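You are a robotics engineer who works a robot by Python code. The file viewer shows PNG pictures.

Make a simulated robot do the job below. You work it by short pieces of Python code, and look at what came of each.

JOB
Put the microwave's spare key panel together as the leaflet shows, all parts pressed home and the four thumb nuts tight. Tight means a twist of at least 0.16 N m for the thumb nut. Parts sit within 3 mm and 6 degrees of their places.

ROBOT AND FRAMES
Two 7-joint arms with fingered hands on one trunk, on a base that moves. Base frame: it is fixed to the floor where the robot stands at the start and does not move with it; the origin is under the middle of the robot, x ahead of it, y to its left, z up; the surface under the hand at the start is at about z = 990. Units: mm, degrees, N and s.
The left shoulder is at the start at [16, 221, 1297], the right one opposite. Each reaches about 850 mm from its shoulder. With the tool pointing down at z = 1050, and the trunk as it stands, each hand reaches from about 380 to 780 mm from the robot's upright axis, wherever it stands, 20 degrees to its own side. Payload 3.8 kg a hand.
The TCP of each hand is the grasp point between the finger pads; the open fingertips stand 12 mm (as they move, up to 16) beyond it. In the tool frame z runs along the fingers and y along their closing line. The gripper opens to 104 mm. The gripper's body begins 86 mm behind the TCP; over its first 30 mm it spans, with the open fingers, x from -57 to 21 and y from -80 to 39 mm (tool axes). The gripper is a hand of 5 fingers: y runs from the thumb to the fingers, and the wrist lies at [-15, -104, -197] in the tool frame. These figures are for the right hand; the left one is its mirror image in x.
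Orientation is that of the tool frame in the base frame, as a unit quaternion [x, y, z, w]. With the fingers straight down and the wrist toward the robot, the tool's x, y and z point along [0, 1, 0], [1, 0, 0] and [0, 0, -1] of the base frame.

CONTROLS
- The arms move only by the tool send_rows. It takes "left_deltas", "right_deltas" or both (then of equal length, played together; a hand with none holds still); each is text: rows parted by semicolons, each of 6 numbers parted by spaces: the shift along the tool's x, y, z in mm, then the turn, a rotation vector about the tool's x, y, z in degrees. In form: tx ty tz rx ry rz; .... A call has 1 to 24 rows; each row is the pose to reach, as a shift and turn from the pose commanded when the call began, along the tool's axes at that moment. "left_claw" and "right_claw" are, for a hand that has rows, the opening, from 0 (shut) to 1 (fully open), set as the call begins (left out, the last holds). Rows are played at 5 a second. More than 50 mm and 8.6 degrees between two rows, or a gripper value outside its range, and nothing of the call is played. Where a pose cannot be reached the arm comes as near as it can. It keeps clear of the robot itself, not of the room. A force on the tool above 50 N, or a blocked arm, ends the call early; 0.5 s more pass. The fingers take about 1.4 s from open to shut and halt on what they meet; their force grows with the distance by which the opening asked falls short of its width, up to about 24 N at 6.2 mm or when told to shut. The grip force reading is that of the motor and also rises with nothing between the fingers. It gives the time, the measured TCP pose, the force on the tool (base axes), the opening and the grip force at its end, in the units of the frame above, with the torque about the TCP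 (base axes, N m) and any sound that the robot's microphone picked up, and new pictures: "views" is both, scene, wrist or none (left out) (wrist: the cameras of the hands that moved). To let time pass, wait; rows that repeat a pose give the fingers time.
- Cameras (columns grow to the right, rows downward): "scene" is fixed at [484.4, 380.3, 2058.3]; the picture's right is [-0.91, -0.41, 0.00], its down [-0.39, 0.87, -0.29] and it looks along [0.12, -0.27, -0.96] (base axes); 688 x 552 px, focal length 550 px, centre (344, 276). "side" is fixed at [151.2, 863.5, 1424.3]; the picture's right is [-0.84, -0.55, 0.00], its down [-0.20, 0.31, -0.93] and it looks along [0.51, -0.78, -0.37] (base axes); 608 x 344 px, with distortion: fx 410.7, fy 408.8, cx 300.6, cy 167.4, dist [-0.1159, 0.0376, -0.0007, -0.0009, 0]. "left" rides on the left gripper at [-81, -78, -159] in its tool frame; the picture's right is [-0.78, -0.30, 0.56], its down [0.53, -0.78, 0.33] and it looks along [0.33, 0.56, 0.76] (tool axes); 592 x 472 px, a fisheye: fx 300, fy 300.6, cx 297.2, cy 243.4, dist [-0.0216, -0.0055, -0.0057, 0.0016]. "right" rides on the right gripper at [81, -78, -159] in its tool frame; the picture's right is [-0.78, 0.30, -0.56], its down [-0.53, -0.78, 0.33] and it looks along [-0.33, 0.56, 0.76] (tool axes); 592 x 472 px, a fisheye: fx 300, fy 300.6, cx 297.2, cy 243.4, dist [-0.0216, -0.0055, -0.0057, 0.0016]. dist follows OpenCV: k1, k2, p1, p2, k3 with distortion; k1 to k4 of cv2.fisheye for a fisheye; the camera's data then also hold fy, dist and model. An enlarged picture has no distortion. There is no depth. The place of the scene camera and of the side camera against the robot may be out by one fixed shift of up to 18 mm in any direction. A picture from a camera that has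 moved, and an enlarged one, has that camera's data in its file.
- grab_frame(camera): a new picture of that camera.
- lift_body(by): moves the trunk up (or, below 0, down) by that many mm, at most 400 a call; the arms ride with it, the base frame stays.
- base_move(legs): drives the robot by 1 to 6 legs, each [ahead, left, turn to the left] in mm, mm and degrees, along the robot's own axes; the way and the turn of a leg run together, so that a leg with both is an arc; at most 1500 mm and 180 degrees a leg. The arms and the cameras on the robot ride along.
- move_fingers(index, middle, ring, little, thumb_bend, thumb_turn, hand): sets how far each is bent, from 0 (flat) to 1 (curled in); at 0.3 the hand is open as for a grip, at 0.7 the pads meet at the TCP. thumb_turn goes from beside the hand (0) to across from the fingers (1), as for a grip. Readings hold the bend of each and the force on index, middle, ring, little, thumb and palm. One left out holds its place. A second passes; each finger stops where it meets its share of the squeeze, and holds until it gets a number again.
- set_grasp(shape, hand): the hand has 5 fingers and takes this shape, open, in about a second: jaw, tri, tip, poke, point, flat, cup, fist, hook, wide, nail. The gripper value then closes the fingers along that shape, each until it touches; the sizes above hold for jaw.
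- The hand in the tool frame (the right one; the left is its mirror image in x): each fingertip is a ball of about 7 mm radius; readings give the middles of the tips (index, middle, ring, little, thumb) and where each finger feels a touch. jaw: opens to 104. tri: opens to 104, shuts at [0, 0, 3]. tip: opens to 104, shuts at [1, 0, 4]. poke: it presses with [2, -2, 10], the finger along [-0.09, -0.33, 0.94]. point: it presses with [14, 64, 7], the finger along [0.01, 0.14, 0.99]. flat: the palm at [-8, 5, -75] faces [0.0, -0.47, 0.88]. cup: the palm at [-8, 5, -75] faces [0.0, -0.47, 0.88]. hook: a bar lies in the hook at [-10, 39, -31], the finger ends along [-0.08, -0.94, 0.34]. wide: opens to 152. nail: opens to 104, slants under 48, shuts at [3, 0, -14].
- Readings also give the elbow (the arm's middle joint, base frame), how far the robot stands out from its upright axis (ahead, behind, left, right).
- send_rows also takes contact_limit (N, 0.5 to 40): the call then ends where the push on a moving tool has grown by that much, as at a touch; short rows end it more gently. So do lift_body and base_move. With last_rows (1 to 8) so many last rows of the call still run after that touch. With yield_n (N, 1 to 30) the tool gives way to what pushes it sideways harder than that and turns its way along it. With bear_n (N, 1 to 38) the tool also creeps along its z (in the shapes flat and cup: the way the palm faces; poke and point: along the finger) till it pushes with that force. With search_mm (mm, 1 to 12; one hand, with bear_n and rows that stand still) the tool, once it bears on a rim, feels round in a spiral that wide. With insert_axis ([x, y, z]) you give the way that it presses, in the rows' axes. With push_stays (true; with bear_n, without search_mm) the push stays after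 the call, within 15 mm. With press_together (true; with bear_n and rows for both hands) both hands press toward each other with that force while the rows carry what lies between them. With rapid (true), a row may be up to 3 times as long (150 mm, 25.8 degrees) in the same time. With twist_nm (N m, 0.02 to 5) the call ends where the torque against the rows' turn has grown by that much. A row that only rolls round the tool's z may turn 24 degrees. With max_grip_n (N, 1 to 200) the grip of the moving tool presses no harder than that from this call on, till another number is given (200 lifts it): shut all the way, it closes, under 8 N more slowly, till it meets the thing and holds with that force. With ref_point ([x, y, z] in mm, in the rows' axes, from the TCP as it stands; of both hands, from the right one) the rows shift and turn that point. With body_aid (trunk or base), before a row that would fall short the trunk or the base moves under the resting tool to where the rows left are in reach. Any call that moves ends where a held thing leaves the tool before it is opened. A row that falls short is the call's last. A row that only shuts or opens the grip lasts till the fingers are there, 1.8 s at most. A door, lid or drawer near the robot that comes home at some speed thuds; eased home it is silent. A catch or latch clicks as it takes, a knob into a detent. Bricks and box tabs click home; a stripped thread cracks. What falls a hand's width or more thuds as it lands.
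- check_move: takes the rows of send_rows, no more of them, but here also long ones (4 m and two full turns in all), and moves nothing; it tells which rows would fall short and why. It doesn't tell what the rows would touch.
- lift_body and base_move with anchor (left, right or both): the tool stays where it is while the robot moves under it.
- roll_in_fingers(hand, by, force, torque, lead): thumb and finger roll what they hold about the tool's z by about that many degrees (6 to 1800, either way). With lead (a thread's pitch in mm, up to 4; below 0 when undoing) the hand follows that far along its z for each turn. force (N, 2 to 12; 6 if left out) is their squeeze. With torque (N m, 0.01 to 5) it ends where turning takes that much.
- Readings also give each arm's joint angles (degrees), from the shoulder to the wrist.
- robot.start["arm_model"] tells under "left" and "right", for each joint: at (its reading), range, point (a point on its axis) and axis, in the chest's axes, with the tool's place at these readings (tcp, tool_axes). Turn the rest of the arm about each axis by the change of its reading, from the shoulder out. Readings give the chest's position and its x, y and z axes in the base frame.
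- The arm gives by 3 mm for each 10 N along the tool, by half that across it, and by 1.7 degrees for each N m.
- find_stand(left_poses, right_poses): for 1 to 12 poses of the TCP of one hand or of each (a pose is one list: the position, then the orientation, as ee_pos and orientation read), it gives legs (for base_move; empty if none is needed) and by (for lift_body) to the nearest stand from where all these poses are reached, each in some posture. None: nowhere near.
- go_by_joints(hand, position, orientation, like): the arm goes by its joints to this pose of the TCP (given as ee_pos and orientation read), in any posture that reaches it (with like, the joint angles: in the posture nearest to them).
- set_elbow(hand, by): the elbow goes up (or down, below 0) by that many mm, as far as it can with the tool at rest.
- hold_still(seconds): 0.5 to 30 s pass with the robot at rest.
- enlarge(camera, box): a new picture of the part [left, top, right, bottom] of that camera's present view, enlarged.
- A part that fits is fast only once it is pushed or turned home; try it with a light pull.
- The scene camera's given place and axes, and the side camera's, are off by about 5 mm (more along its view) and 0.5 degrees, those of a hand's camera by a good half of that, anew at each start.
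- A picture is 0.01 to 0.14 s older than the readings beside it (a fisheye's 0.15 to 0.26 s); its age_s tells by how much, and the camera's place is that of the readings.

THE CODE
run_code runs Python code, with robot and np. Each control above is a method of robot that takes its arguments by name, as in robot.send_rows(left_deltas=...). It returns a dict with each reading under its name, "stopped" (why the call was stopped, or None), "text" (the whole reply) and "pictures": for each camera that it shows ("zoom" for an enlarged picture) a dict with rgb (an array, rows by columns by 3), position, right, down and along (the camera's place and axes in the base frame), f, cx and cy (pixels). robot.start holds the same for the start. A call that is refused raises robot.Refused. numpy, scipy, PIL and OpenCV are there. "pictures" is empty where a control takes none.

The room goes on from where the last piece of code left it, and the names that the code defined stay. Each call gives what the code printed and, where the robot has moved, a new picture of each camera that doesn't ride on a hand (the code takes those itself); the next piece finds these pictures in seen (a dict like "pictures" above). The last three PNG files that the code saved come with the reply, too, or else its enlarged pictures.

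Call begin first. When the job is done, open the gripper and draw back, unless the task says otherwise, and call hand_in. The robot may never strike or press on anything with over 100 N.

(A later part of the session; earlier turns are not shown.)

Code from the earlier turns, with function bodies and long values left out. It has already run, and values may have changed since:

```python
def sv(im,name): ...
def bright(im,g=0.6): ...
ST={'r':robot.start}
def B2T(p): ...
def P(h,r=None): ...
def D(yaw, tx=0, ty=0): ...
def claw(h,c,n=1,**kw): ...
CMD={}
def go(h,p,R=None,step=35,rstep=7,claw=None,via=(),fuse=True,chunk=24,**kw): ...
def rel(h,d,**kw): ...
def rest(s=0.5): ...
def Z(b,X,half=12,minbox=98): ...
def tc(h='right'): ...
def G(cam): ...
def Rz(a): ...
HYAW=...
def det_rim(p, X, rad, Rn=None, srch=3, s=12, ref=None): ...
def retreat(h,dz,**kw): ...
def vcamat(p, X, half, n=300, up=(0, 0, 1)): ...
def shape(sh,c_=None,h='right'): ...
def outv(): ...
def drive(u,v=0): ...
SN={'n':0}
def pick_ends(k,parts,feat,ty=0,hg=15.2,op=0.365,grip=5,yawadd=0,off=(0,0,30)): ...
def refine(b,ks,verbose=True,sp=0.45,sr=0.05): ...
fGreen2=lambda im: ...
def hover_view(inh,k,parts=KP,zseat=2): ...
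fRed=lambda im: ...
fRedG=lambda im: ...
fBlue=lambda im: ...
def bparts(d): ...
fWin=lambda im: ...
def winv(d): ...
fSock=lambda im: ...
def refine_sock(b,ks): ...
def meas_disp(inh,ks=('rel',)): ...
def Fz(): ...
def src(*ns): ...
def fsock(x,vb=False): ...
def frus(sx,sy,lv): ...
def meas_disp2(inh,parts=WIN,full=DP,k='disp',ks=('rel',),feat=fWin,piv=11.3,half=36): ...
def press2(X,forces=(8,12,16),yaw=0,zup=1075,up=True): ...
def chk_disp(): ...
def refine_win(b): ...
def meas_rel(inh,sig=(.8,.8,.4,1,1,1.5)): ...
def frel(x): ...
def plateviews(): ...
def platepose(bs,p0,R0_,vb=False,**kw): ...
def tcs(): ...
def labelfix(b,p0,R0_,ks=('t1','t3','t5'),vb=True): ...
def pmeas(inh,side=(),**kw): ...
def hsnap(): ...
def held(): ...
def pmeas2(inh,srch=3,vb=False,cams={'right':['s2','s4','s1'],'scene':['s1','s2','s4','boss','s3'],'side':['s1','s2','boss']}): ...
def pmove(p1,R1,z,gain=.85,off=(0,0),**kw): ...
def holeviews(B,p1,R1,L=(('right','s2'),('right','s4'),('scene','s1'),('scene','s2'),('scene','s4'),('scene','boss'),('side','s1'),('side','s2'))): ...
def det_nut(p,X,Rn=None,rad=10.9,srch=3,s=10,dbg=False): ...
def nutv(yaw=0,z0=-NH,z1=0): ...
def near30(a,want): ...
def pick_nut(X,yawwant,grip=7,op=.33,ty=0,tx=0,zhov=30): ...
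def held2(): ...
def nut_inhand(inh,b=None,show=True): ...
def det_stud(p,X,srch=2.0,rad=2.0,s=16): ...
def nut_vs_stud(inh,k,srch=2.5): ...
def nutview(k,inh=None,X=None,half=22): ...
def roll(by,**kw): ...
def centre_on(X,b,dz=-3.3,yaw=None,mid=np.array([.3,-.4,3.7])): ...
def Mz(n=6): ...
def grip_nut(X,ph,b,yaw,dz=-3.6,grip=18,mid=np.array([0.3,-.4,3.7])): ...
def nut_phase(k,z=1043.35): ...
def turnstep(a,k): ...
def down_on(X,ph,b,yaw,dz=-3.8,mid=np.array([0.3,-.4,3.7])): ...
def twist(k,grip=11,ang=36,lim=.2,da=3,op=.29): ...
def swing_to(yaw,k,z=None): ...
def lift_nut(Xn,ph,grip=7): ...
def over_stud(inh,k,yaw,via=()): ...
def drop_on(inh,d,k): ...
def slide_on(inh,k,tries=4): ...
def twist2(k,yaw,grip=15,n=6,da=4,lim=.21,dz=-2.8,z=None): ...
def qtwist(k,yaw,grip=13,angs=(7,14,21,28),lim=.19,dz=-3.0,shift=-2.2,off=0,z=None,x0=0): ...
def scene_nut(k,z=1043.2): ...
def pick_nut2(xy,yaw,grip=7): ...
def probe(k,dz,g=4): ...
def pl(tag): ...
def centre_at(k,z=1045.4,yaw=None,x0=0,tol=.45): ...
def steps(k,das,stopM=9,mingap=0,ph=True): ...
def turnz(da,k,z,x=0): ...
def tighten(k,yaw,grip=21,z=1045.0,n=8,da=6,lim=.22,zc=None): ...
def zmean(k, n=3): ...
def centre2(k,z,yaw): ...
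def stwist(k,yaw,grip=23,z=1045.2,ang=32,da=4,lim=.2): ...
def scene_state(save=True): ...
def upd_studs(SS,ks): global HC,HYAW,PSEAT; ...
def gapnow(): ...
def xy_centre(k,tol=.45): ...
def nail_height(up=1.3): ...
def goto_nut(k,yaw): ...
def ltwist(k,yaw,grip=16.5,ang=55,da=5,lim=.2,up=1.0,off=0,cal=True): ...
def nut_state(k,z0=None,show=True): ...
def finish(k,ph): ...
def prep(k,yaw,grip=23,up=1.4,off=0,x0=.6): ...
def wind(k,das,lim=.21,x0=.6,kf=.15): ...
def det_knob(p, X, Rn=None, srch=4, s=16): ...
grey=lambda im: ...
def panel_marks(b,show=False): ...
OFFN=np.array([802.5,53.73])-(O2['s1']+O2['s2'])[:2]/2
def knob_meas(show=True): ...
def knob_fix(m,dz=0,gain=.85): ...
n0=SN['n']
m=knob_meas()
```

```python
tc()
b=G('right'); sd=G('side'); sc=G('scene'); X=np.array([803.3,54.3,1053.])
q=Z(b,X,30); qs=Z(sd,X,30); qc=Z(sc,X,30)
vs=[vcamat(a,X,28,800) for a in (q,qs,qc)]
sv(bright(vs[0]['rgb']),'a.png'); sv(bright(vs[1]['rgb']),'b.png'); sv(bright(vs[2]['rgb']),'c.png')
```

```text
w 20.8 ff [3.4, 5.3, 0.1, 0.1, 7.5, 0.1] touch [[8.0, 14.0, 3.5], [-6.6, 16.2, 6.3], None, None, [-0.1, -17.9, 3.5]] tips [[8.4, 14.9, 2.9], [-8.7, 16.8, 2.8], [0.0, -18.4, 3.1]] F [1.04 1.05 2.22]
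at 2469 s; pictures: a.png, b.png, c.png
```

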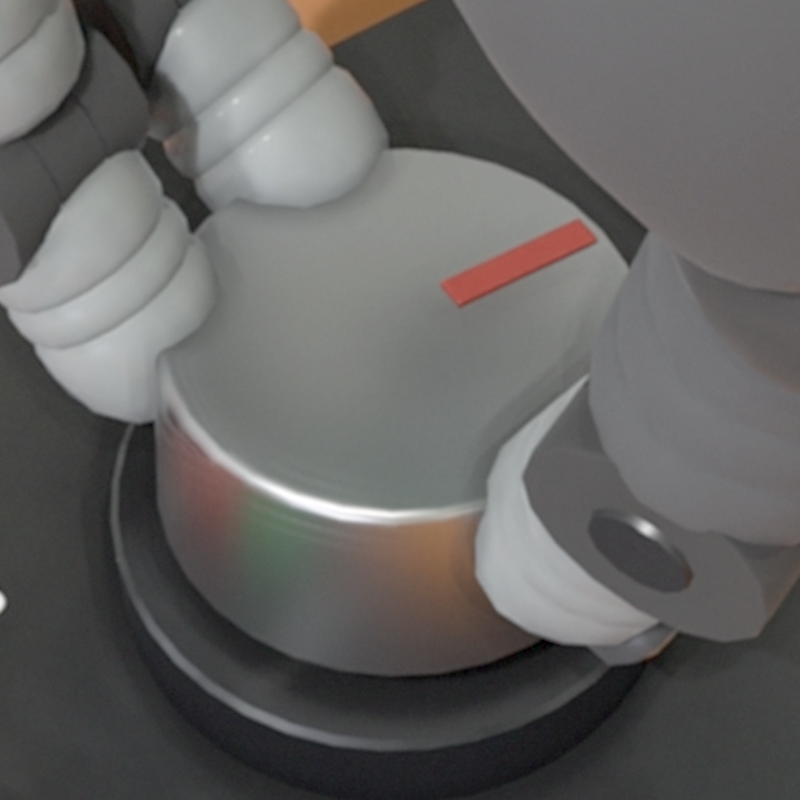

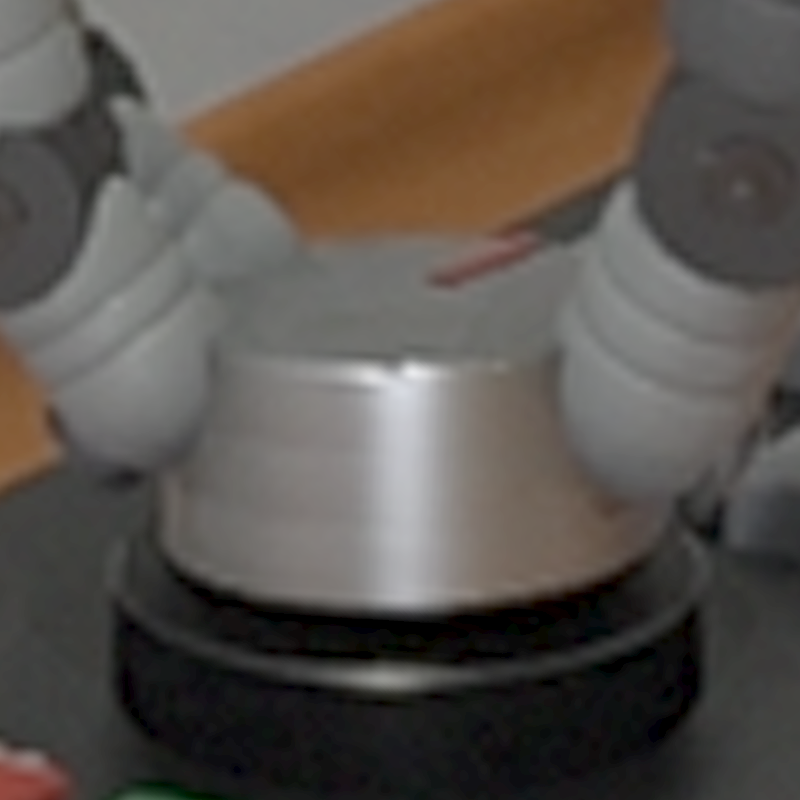

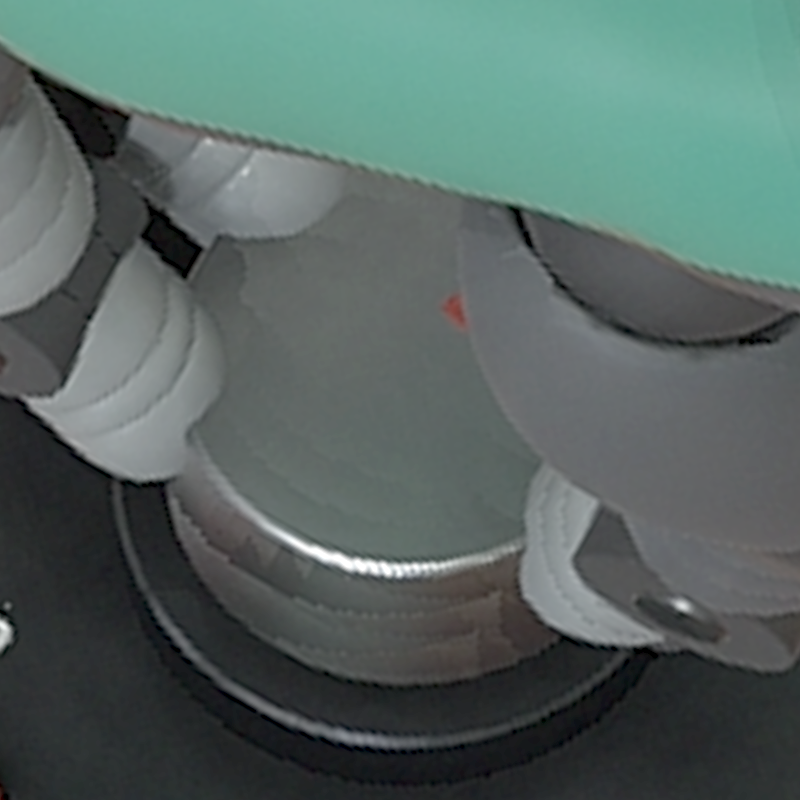

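```python
rel('right',[0,0,.8],fuse=False); claw('right',.42,4); rest(); tc(); retreat('right',22)
def knob_look(z=1061.):
    b=G('right'); sd=G('side'); sc=G('scene'); X=np.array([803.2,54.2,1053.])
    qs=[Z(a,X,30) for a in (b,sd,sc)]; ims=[]
    for a in qs:
        v=vcamat(a,X,28,560); im=bright(v['rgb']).copy(); ims.append(im)
    sv(np.hstack(ims),'a.png'); return b,qs
b,qs=knob_look()
```

```text
w 43.3 ff [0.0, 0.1, 0.1, 0.0, 0.0, 0.0] touch None tips [[8.4, 29.0, 4.1], [-8.9, 28.1, 4.3], [-0.2, -29.9, 3.2]] F [-0.13 -0.21 -0.25]
at 2473 s; pictures: scene, side, a.png
```

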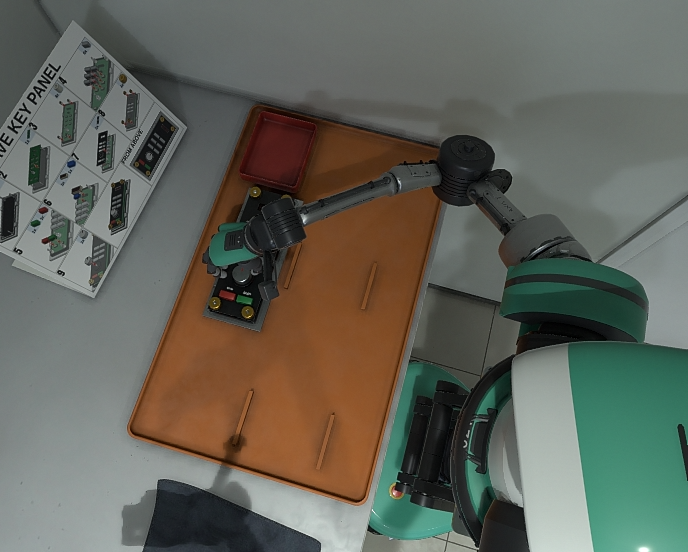

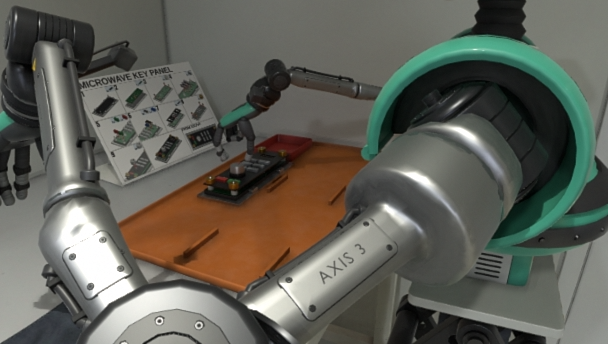

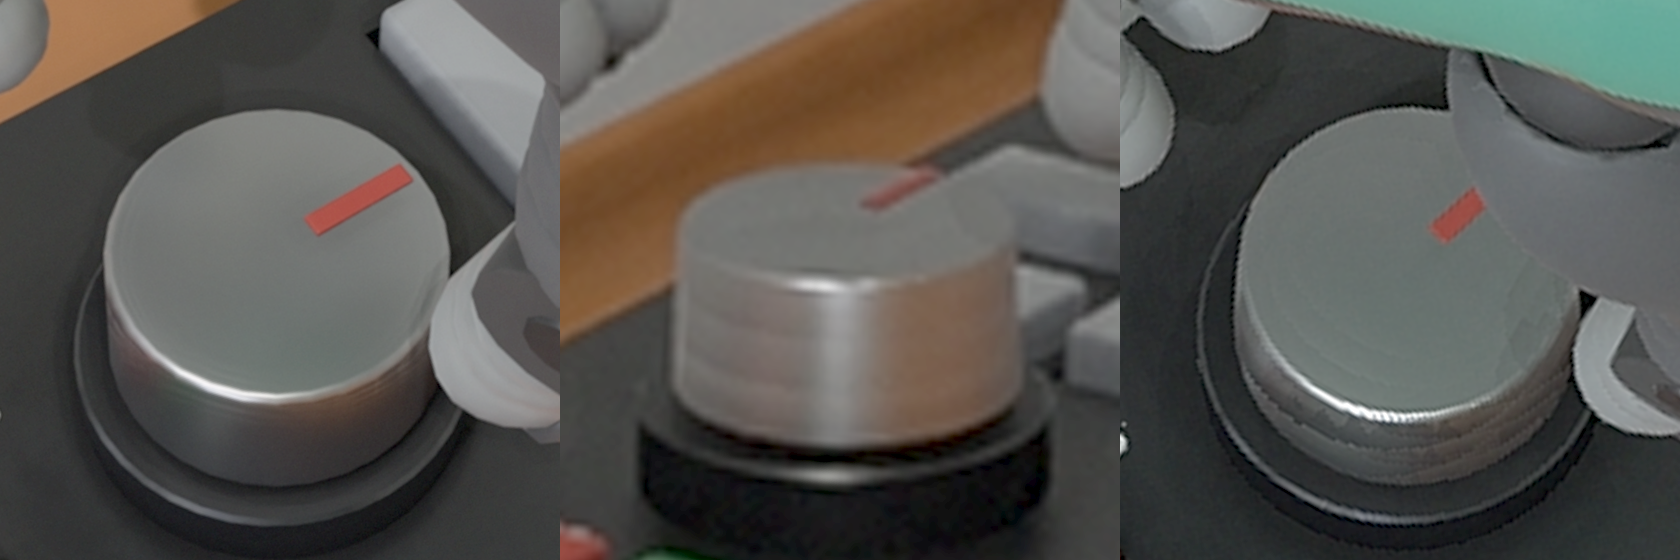

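```python
def knob_state():
    b=G('right'); o=panel_marks(b); S=(o['s1']+o['s2'])[:2]/2+OFFN; X=np.r_[S,1060.]; q=Z(b,X-[0,0,6],30); d=det_rim(q,X,16.75,srch=3)
    w=d[0]-b['position']; t=((S-b['position'][:2])@w[:2])/(w[:2]@w[:2]); top=b['position']+w*t
    c,dd,L,W=det_knob(q,top+[0,0,.5]); print(' knob top',np.round(top,2),'lateral',np.round(top[:2]-S,2),'fit',np.round(d[1:],1),'mark',round(np.degrees(np.arctan2(dd[1],dd[0])),1),round(L,1),round(W,1)); return top
top=knob_state(); KS0=qs[1]
go('right',[803,54,1105],D(0),step=10); shape('poke'); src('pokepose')
ok=press2(np.r_[803.1,54.2,top[2]],forces=(8,12,16,20),yaw=0,zup=1085); print(ok)
```

```text
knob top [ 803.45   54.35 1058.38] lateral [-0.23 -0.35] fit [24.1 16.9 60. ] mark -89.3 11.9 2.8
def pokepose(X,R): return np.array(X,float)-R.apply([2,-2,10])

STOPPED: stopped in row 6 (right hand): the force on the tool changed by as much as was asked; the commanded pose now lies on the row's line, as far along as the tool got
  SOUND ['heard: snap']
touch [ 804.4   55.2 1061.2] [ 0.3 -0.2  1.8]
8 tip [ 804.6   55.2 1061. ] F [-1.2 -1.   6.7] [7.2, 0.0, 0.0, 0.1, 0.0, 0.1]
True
at 2483 s; pictures: scene, side, 5547_zoom.png, 5548_zoom.png, 5549_zoom.png
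```

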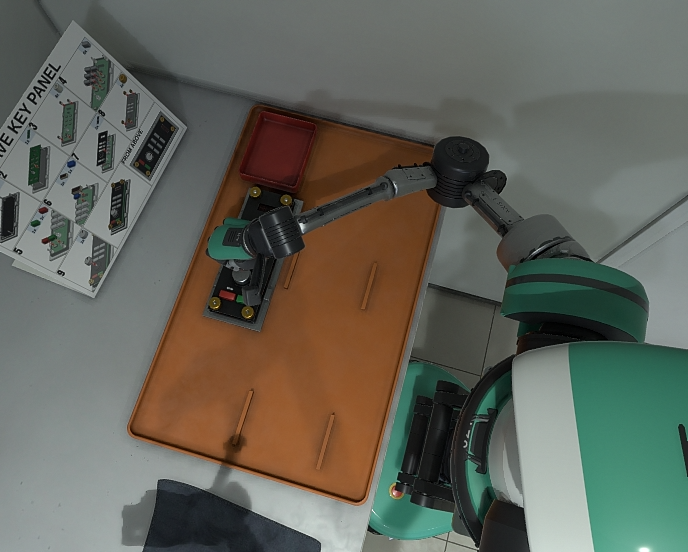

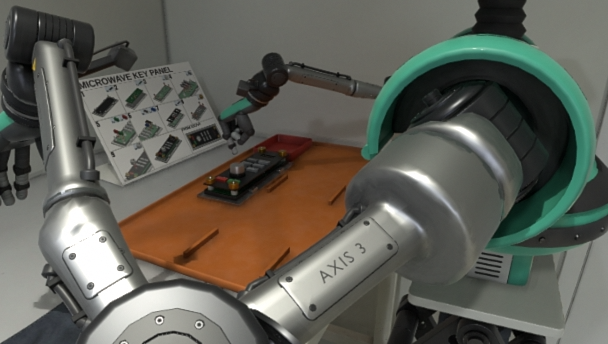

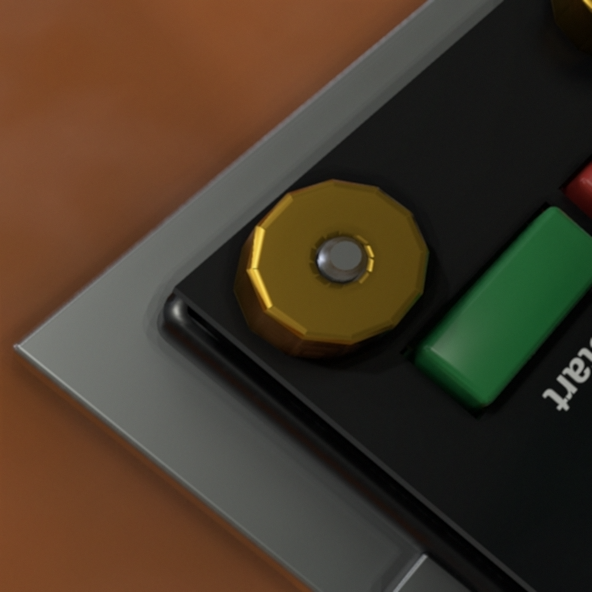

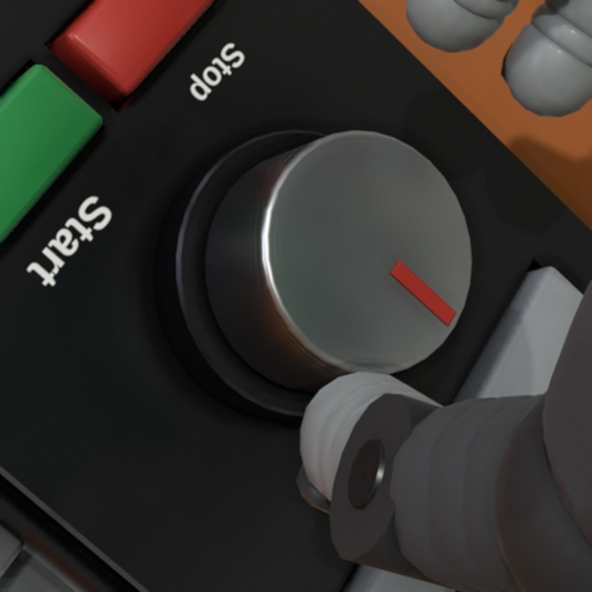

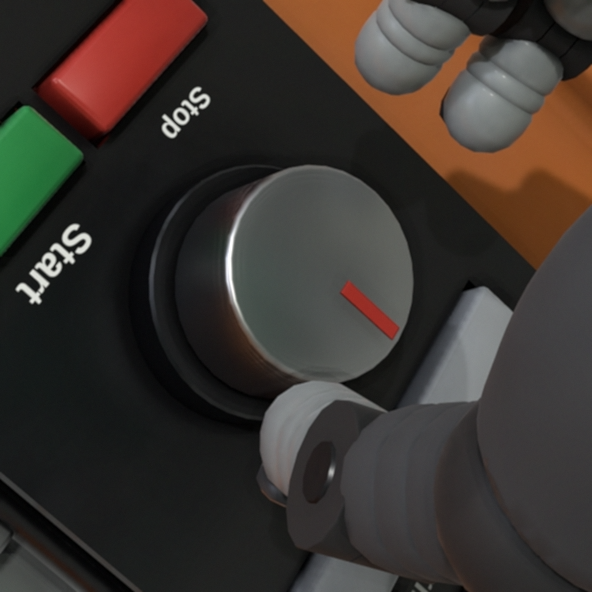

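```python
go('right',[803,54,1100],D(0),step=10); shape('tri',.44); go('right',[803.3,54.2,1084],D(14),step=8); rest()
top=knob_state(); b,qs=knob_look()
X=np.array([803.2,54.2,1050.]); sv(np.hstack([bright(vcamat(a,X,26,700)['rgb']) for a in (KS0,qs[1])]),'b.png')
```

```text
knob top [ 803.07   53.53 1058.46] lateral [-0.1  -0.16] fit [22.8 16.8 60. ] mark -89.2 11.8 2.8
at 2488 s; pictures: scene, side, a.png, b.png
```

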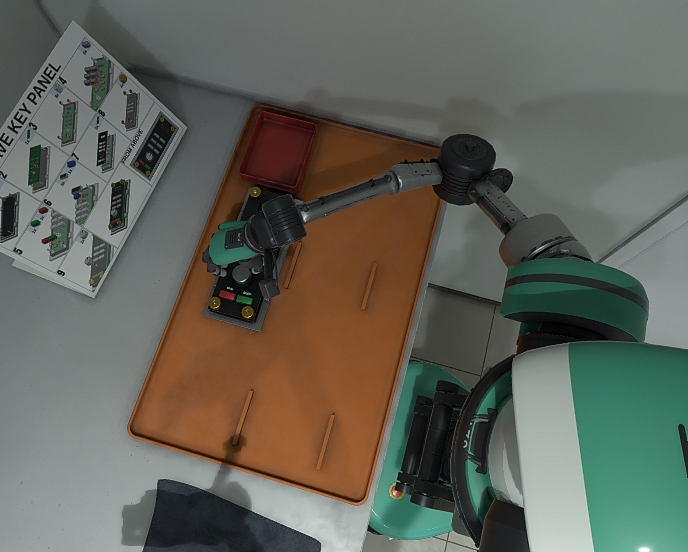

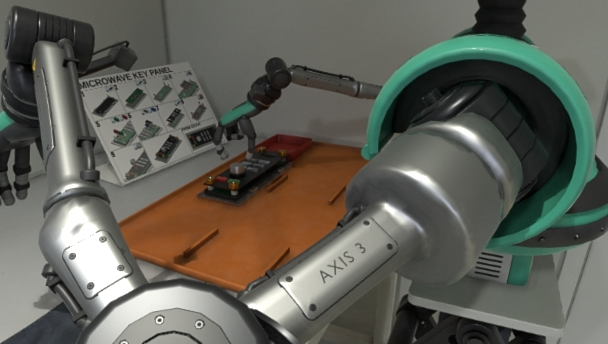

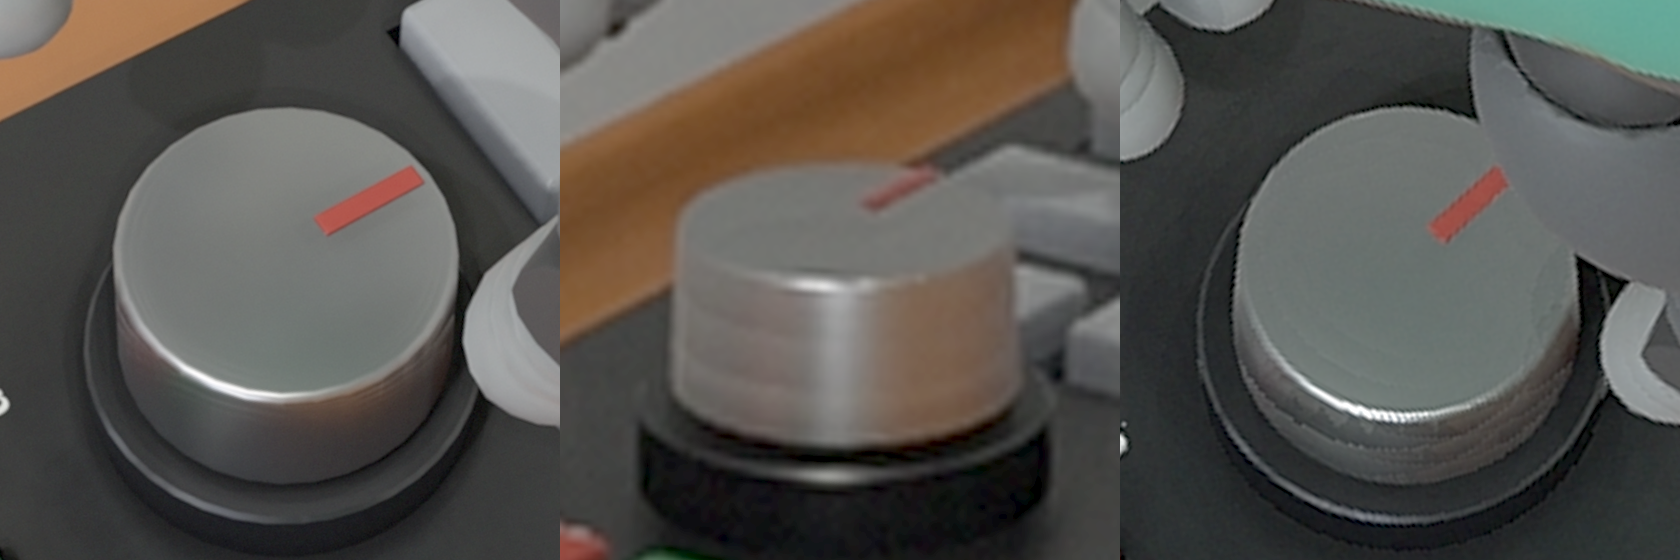

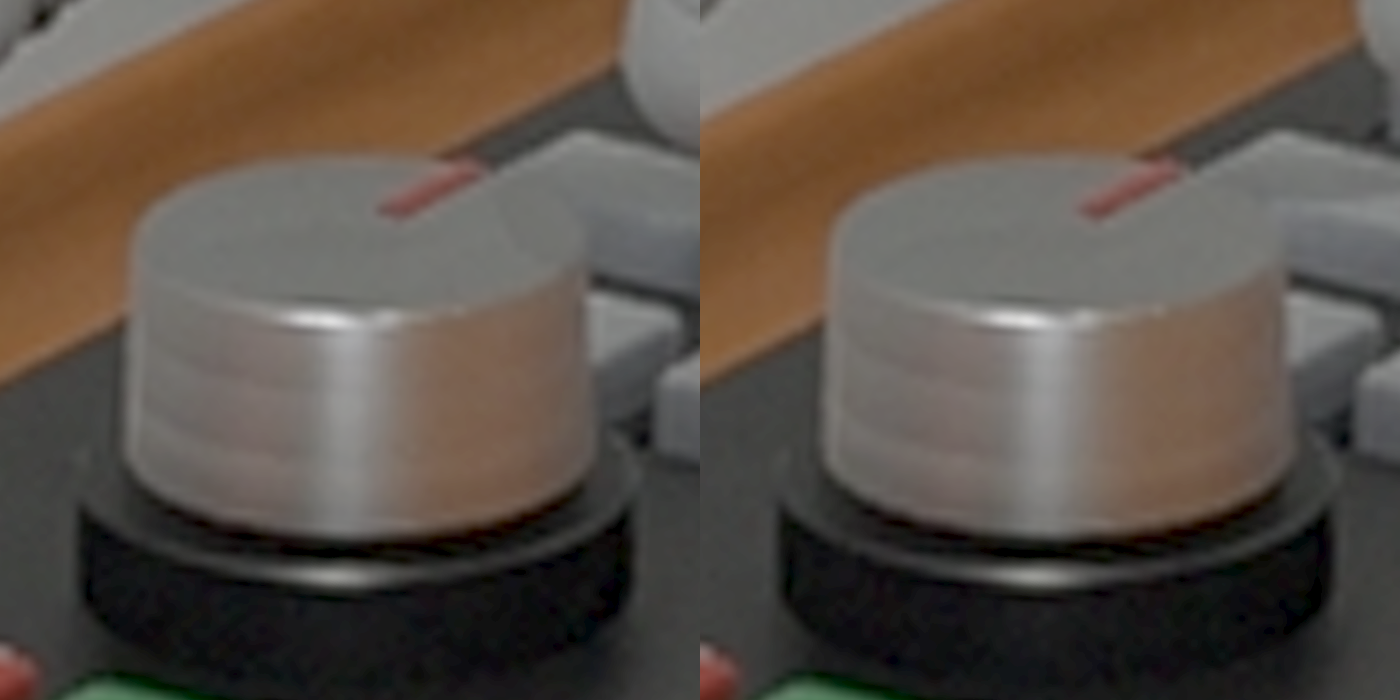

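```python
corr=CMD['right'][0]-b['hp'][0]; print(corr)
go('right',np.r_[top[:2]+corr[:2]*.7+[.1,.4],1072],D(14),step=5,contact_limit=2.5,fuse=False)
r=rel('right',[0,0,-14],step=3,contact_limit=2,fuse=False); rest(); pl('down'); assert not r['stopped']
claw('right',0,6,max_grip_n=5); r=rest(); pl('grip'); tc(); F0=B2T(r['right_mean force'])
for i in range(6):
    rel('right',[0,0,.6],fuse=False); r=rest(); F=B2T(r['right_mean force']); print(i,np.round(P('right')[0],1),np.round(F,1),r['right_finger forces'])
    if F[2]<-1.3: break
sd=Z(G('side'),X,30); sv(np.hstack([bright(vcamat(a,X,26,700)['rgb']) for a in (qs[1],sd)]),'b.png')
rel('right',[0,0,-.6*(i+1)],fuse=False); claw('right',.44,4); retreat('right',26); rest(); top=knob_state()
```

```text
[ 0.526  0.638 -0.491]
down [ 802.4   54.3 1057.3] cmd [ 803.5   54.4 1058. ] gap 61.0 [[8.8, 30.2, 4.0], [0.1, -30.8, 2.9]] w 46.7 gf 0.1 0.0 0.0 F [ 0.4  0.3 -0.2] M [ 0.    0.   -0.01]
grip [ 802.4   54.1 1057.2] cmd [ 803.5   54.4 1058. ] gap 41.6 [[8.9, 19.8, 3.6], [0.1, -21.8, 2.6]] w 28.3 gf 4.5 1.8 4.4 F [-0.5 -0.2 -0.1] M [0.01 0.01 0.02]
 w 28.3 ff [1.8, 2.0, 0.1, 0.0, 4.4, 0.0] touch [[7.2, 15.1, 4.8], [-7.3, 15.1, 3.6], None, None, [0.2, -16.7, 2.5]] tips [[8.9, 19.8, 3.6], [-9.0, 20.4, 3.7], [0.1, -21.8, 2.6]] F [-0.54 -0.23 -0.08]
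0 [ 802.4   54.1 1057.5] [-0.8  0.2  0.1] [1.8, 2.0, 0.0, 0.0, 4.2, 0.0]
1 [ 802.4   54.1 1057.5] [-0.8 -0.2 -0.2] [1.8, 2.0, 0.0, 0.0, 4.3, 0.0]
2 [ 803.5   54.7 1058.5] [-0.8  0.2 -1.6] [1.6, 1.8, 0.0, 0.0, 4.3, 0.0]
 knob top [ 803.41   54.02 1058.41] lateral [-0.07 -0.11] fit [24.  16.8 60. ] mark -89.2 11.8 2.8
at 2500 s; pictures: scene, side, b.png
```

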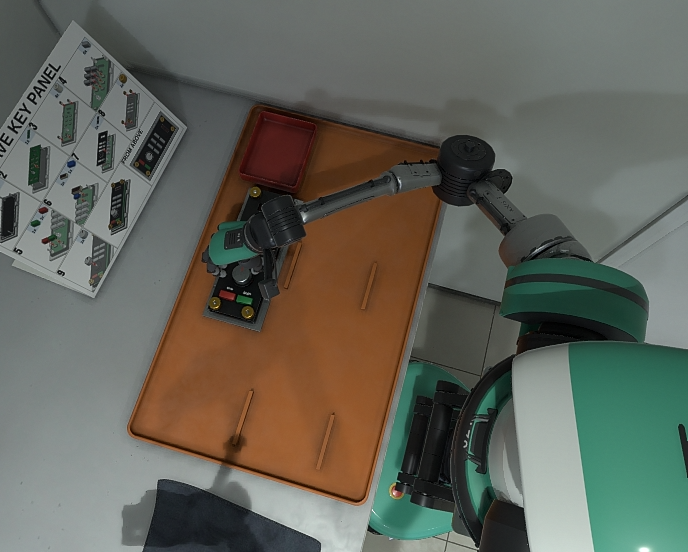

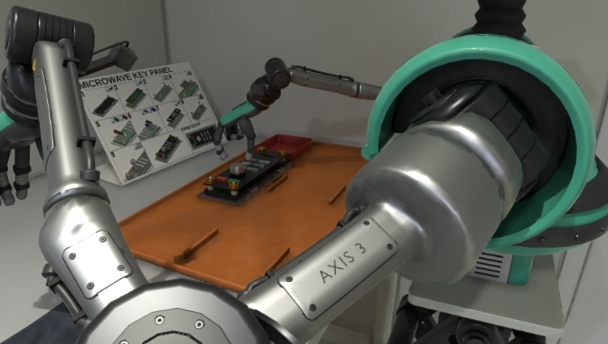

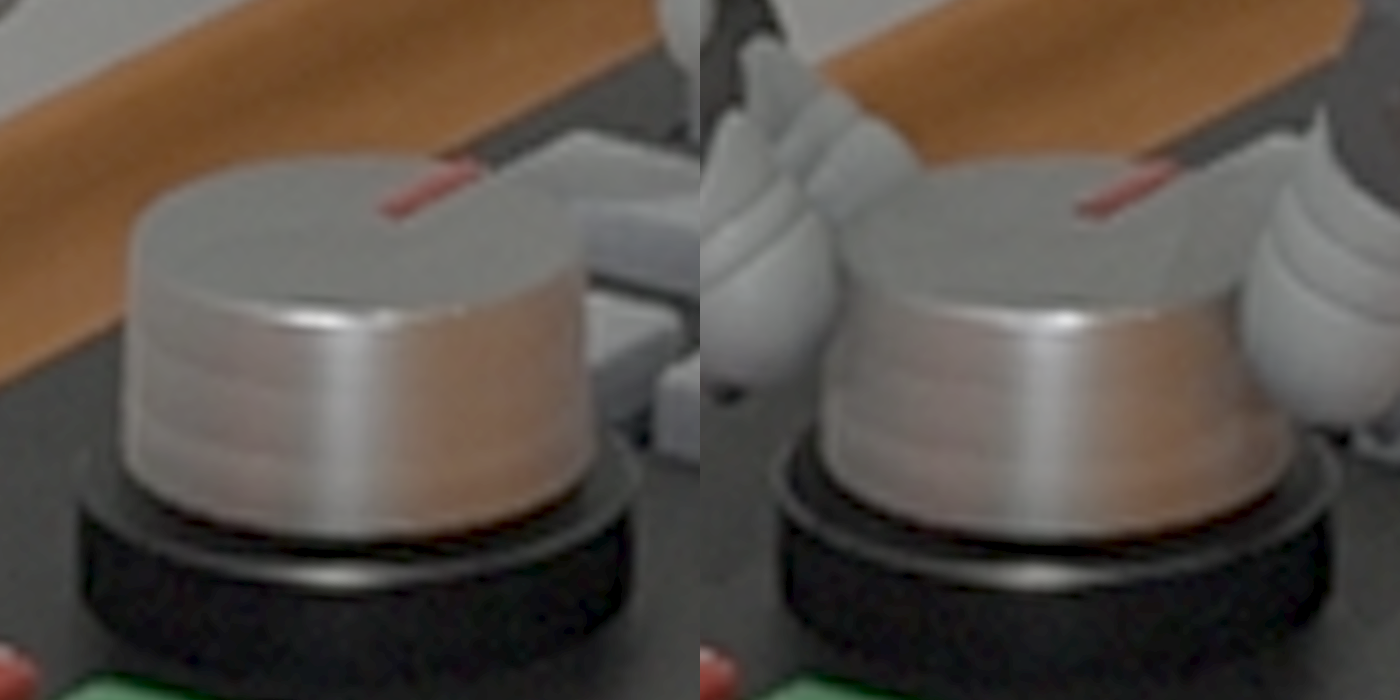

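```python
go('right',[800,50,1130],D(10),step=15); go('right',[690,20,1170],D(0),step=25,chunk=4); shape('jaw',1.0); claw('right',1.0,2,max_grip_n=200); rest(); pl('clear'); print(outv())
o=scene_state()
s0=robot.start['pictures']['scene']['rgb']; s1=robot.grab_frame(camera='scene')['pictures']['scene']['rgb']
sv(np.hstack([bright(np.asarray(s0)),bright(np.asarray(s1))]),'c.png')
```

```text
clear [ 688.    21.1 1170. ] cmd [ 689.5   20.3 1170. ] gap 119.5 [[5.7, 59.4, 2.4], [-0.3, -60.1, 2.4]] w 104.1 gf 0.1 0.0 0.1 F [ 0.   0.1 -0.3] M [ 0.01 -0.01  0.  ]
-317
s1 shift from start [-2.32 -0.22] phase 22.3 91
s2 shift from start [-2.58 -0.18] phase 5.6 71
s3 shift from start [-3.6  -0.33] phase 18.9 87
s4 shift from start [-3.45 -0.05] phase 27.3 41
at 2506 s; pictures: scene, side, a.png, b.png, c.png
```

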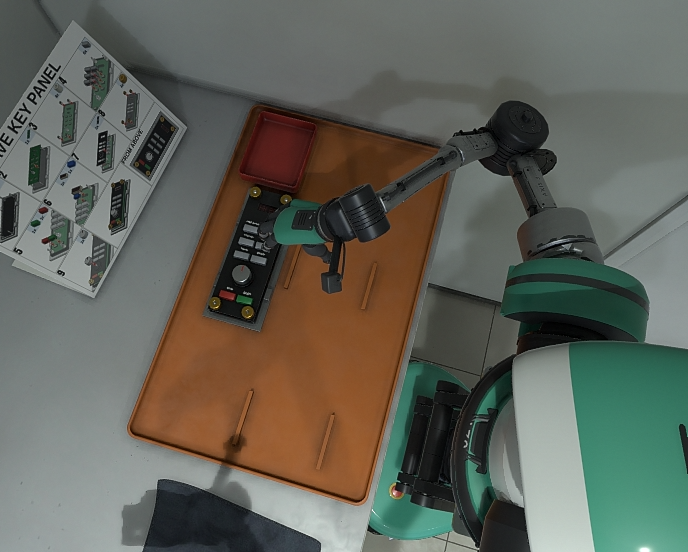

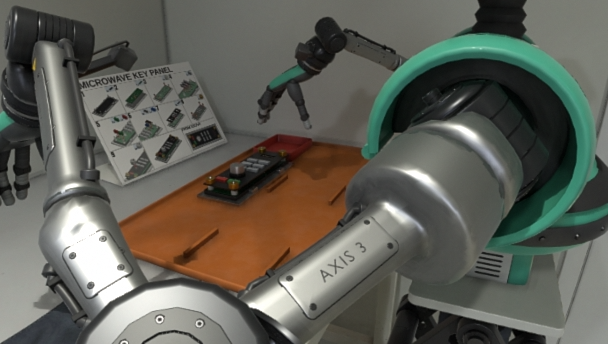

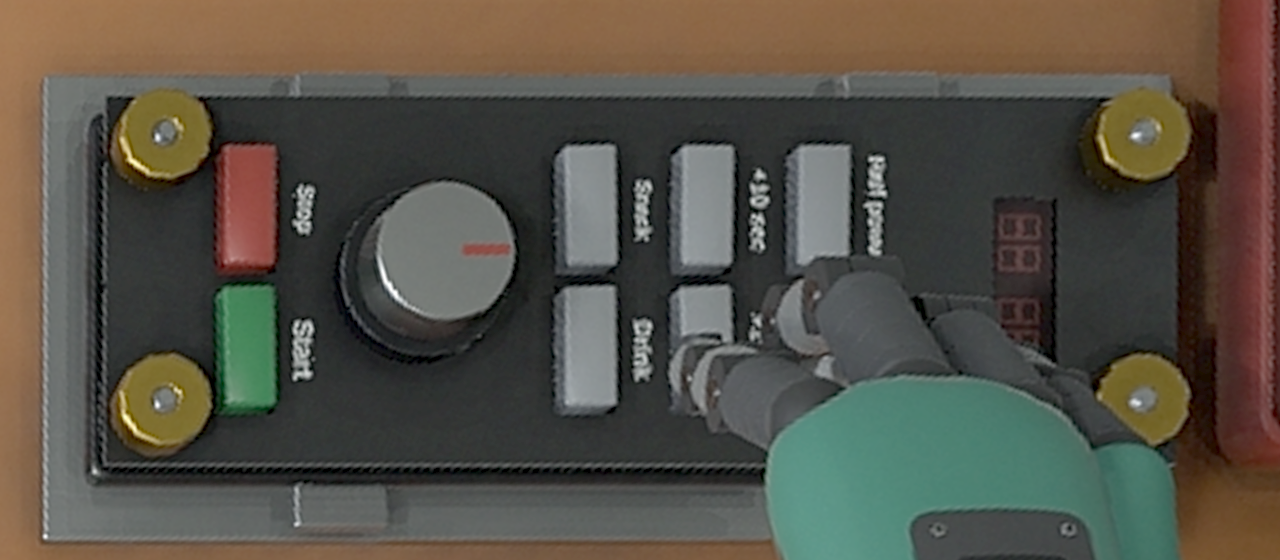

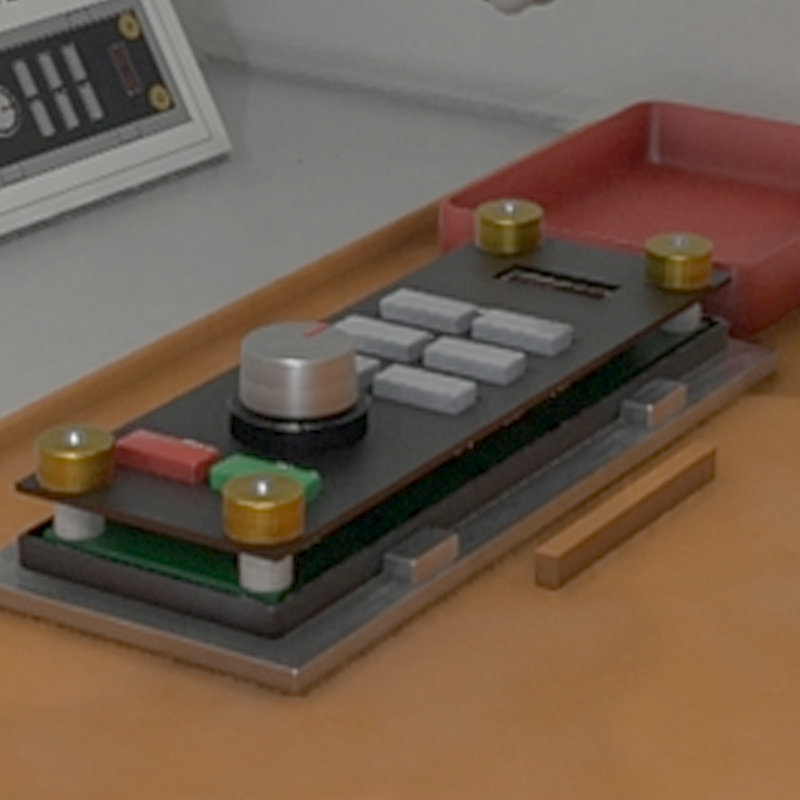

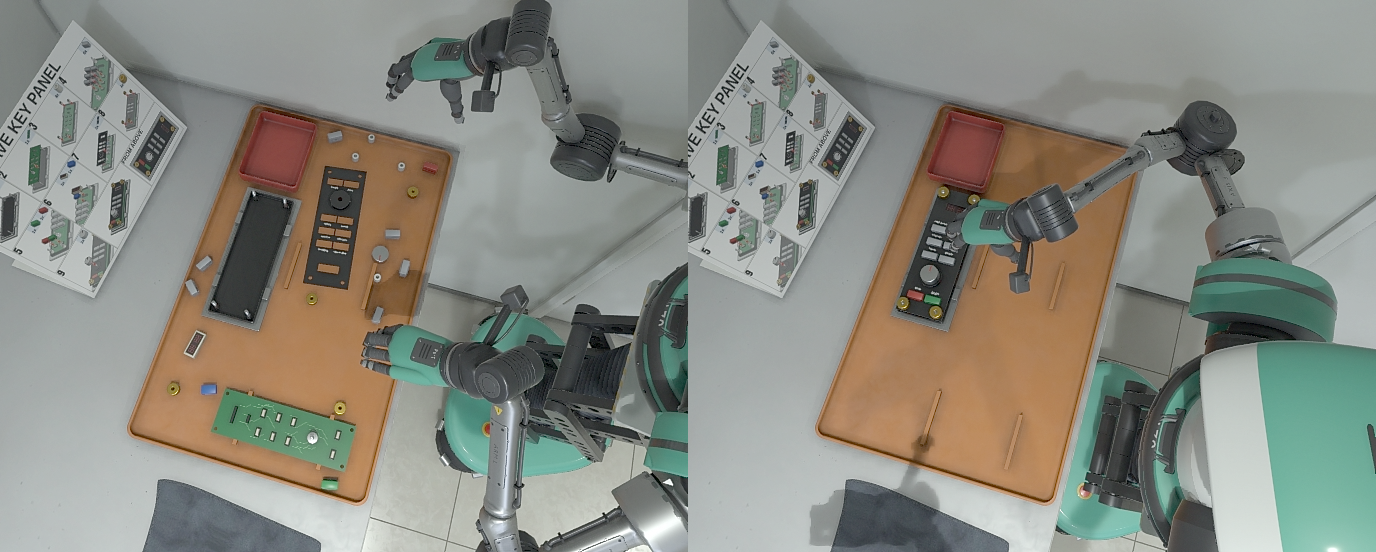

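```python
drive(-150); rest(2.0); pl('end'); print(outv(), ST['r']['left_gripper_width'], np.round(P('left')[0]))
o=scene_state()
```

```text
base [  35.9  242.3 1307.2] [26.7, 249.3, 8.0]
end [ 493.9   21.2 1170.4] cmd [ 493.4   21.6 1170.2] gap 119.5 [[5.7, 59.4, 2.4], [-0.3, -60.1, 2.4]] w 104.1 gf 0.1 0.0 0.0 F [ 0.  0. -0.] M [ 0.02 -0.02  0.02]
-316 103.7 [ 545.  572. 1199.]
s1 shift from start [-2.32 -0.22] phase 22.3 90
s2 shift from start [-2.58 -0.19] phase 4.9 72
s3 shift from start [-3.61 -0.32] phase 18.8 88
s4 shift from start [-3.49 -0.04] phase 27.1 74
at 2511 s; pictures: scene, side, a.png, b.png
```

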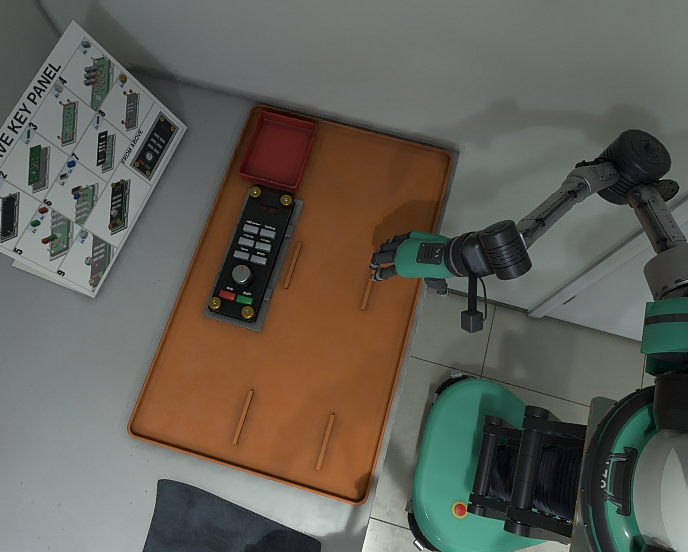

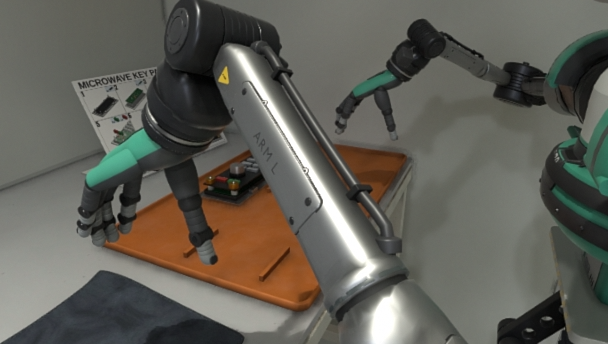

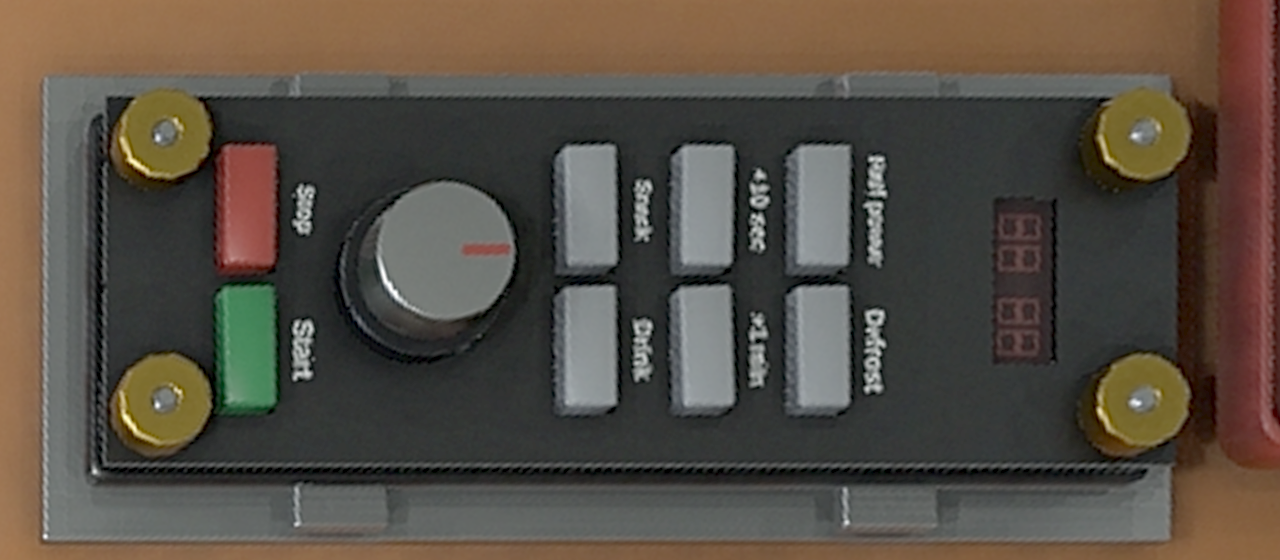

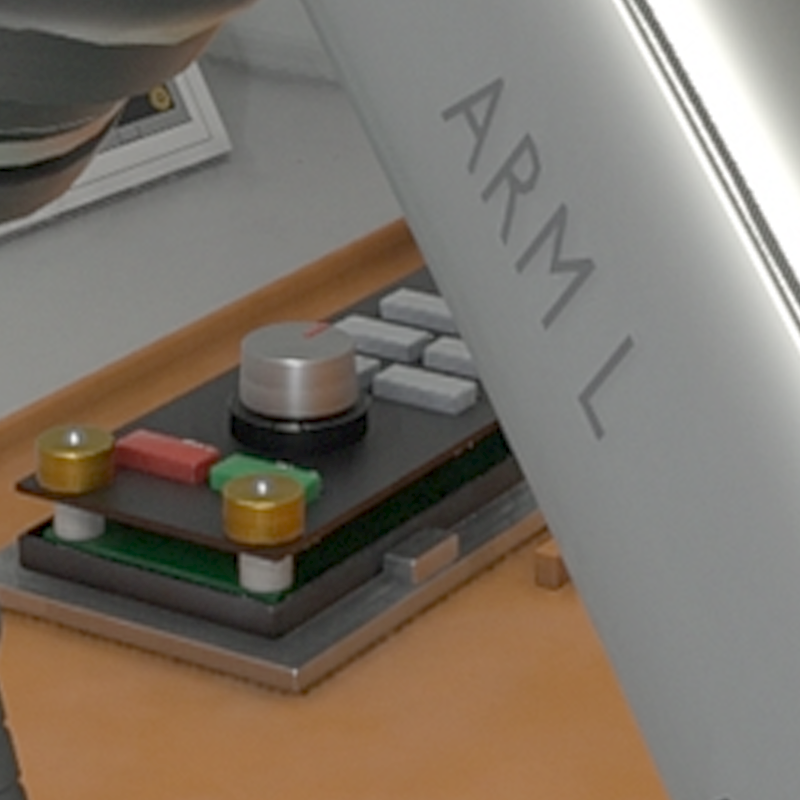

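Request:
hand_in()

```text
Handed in.
```

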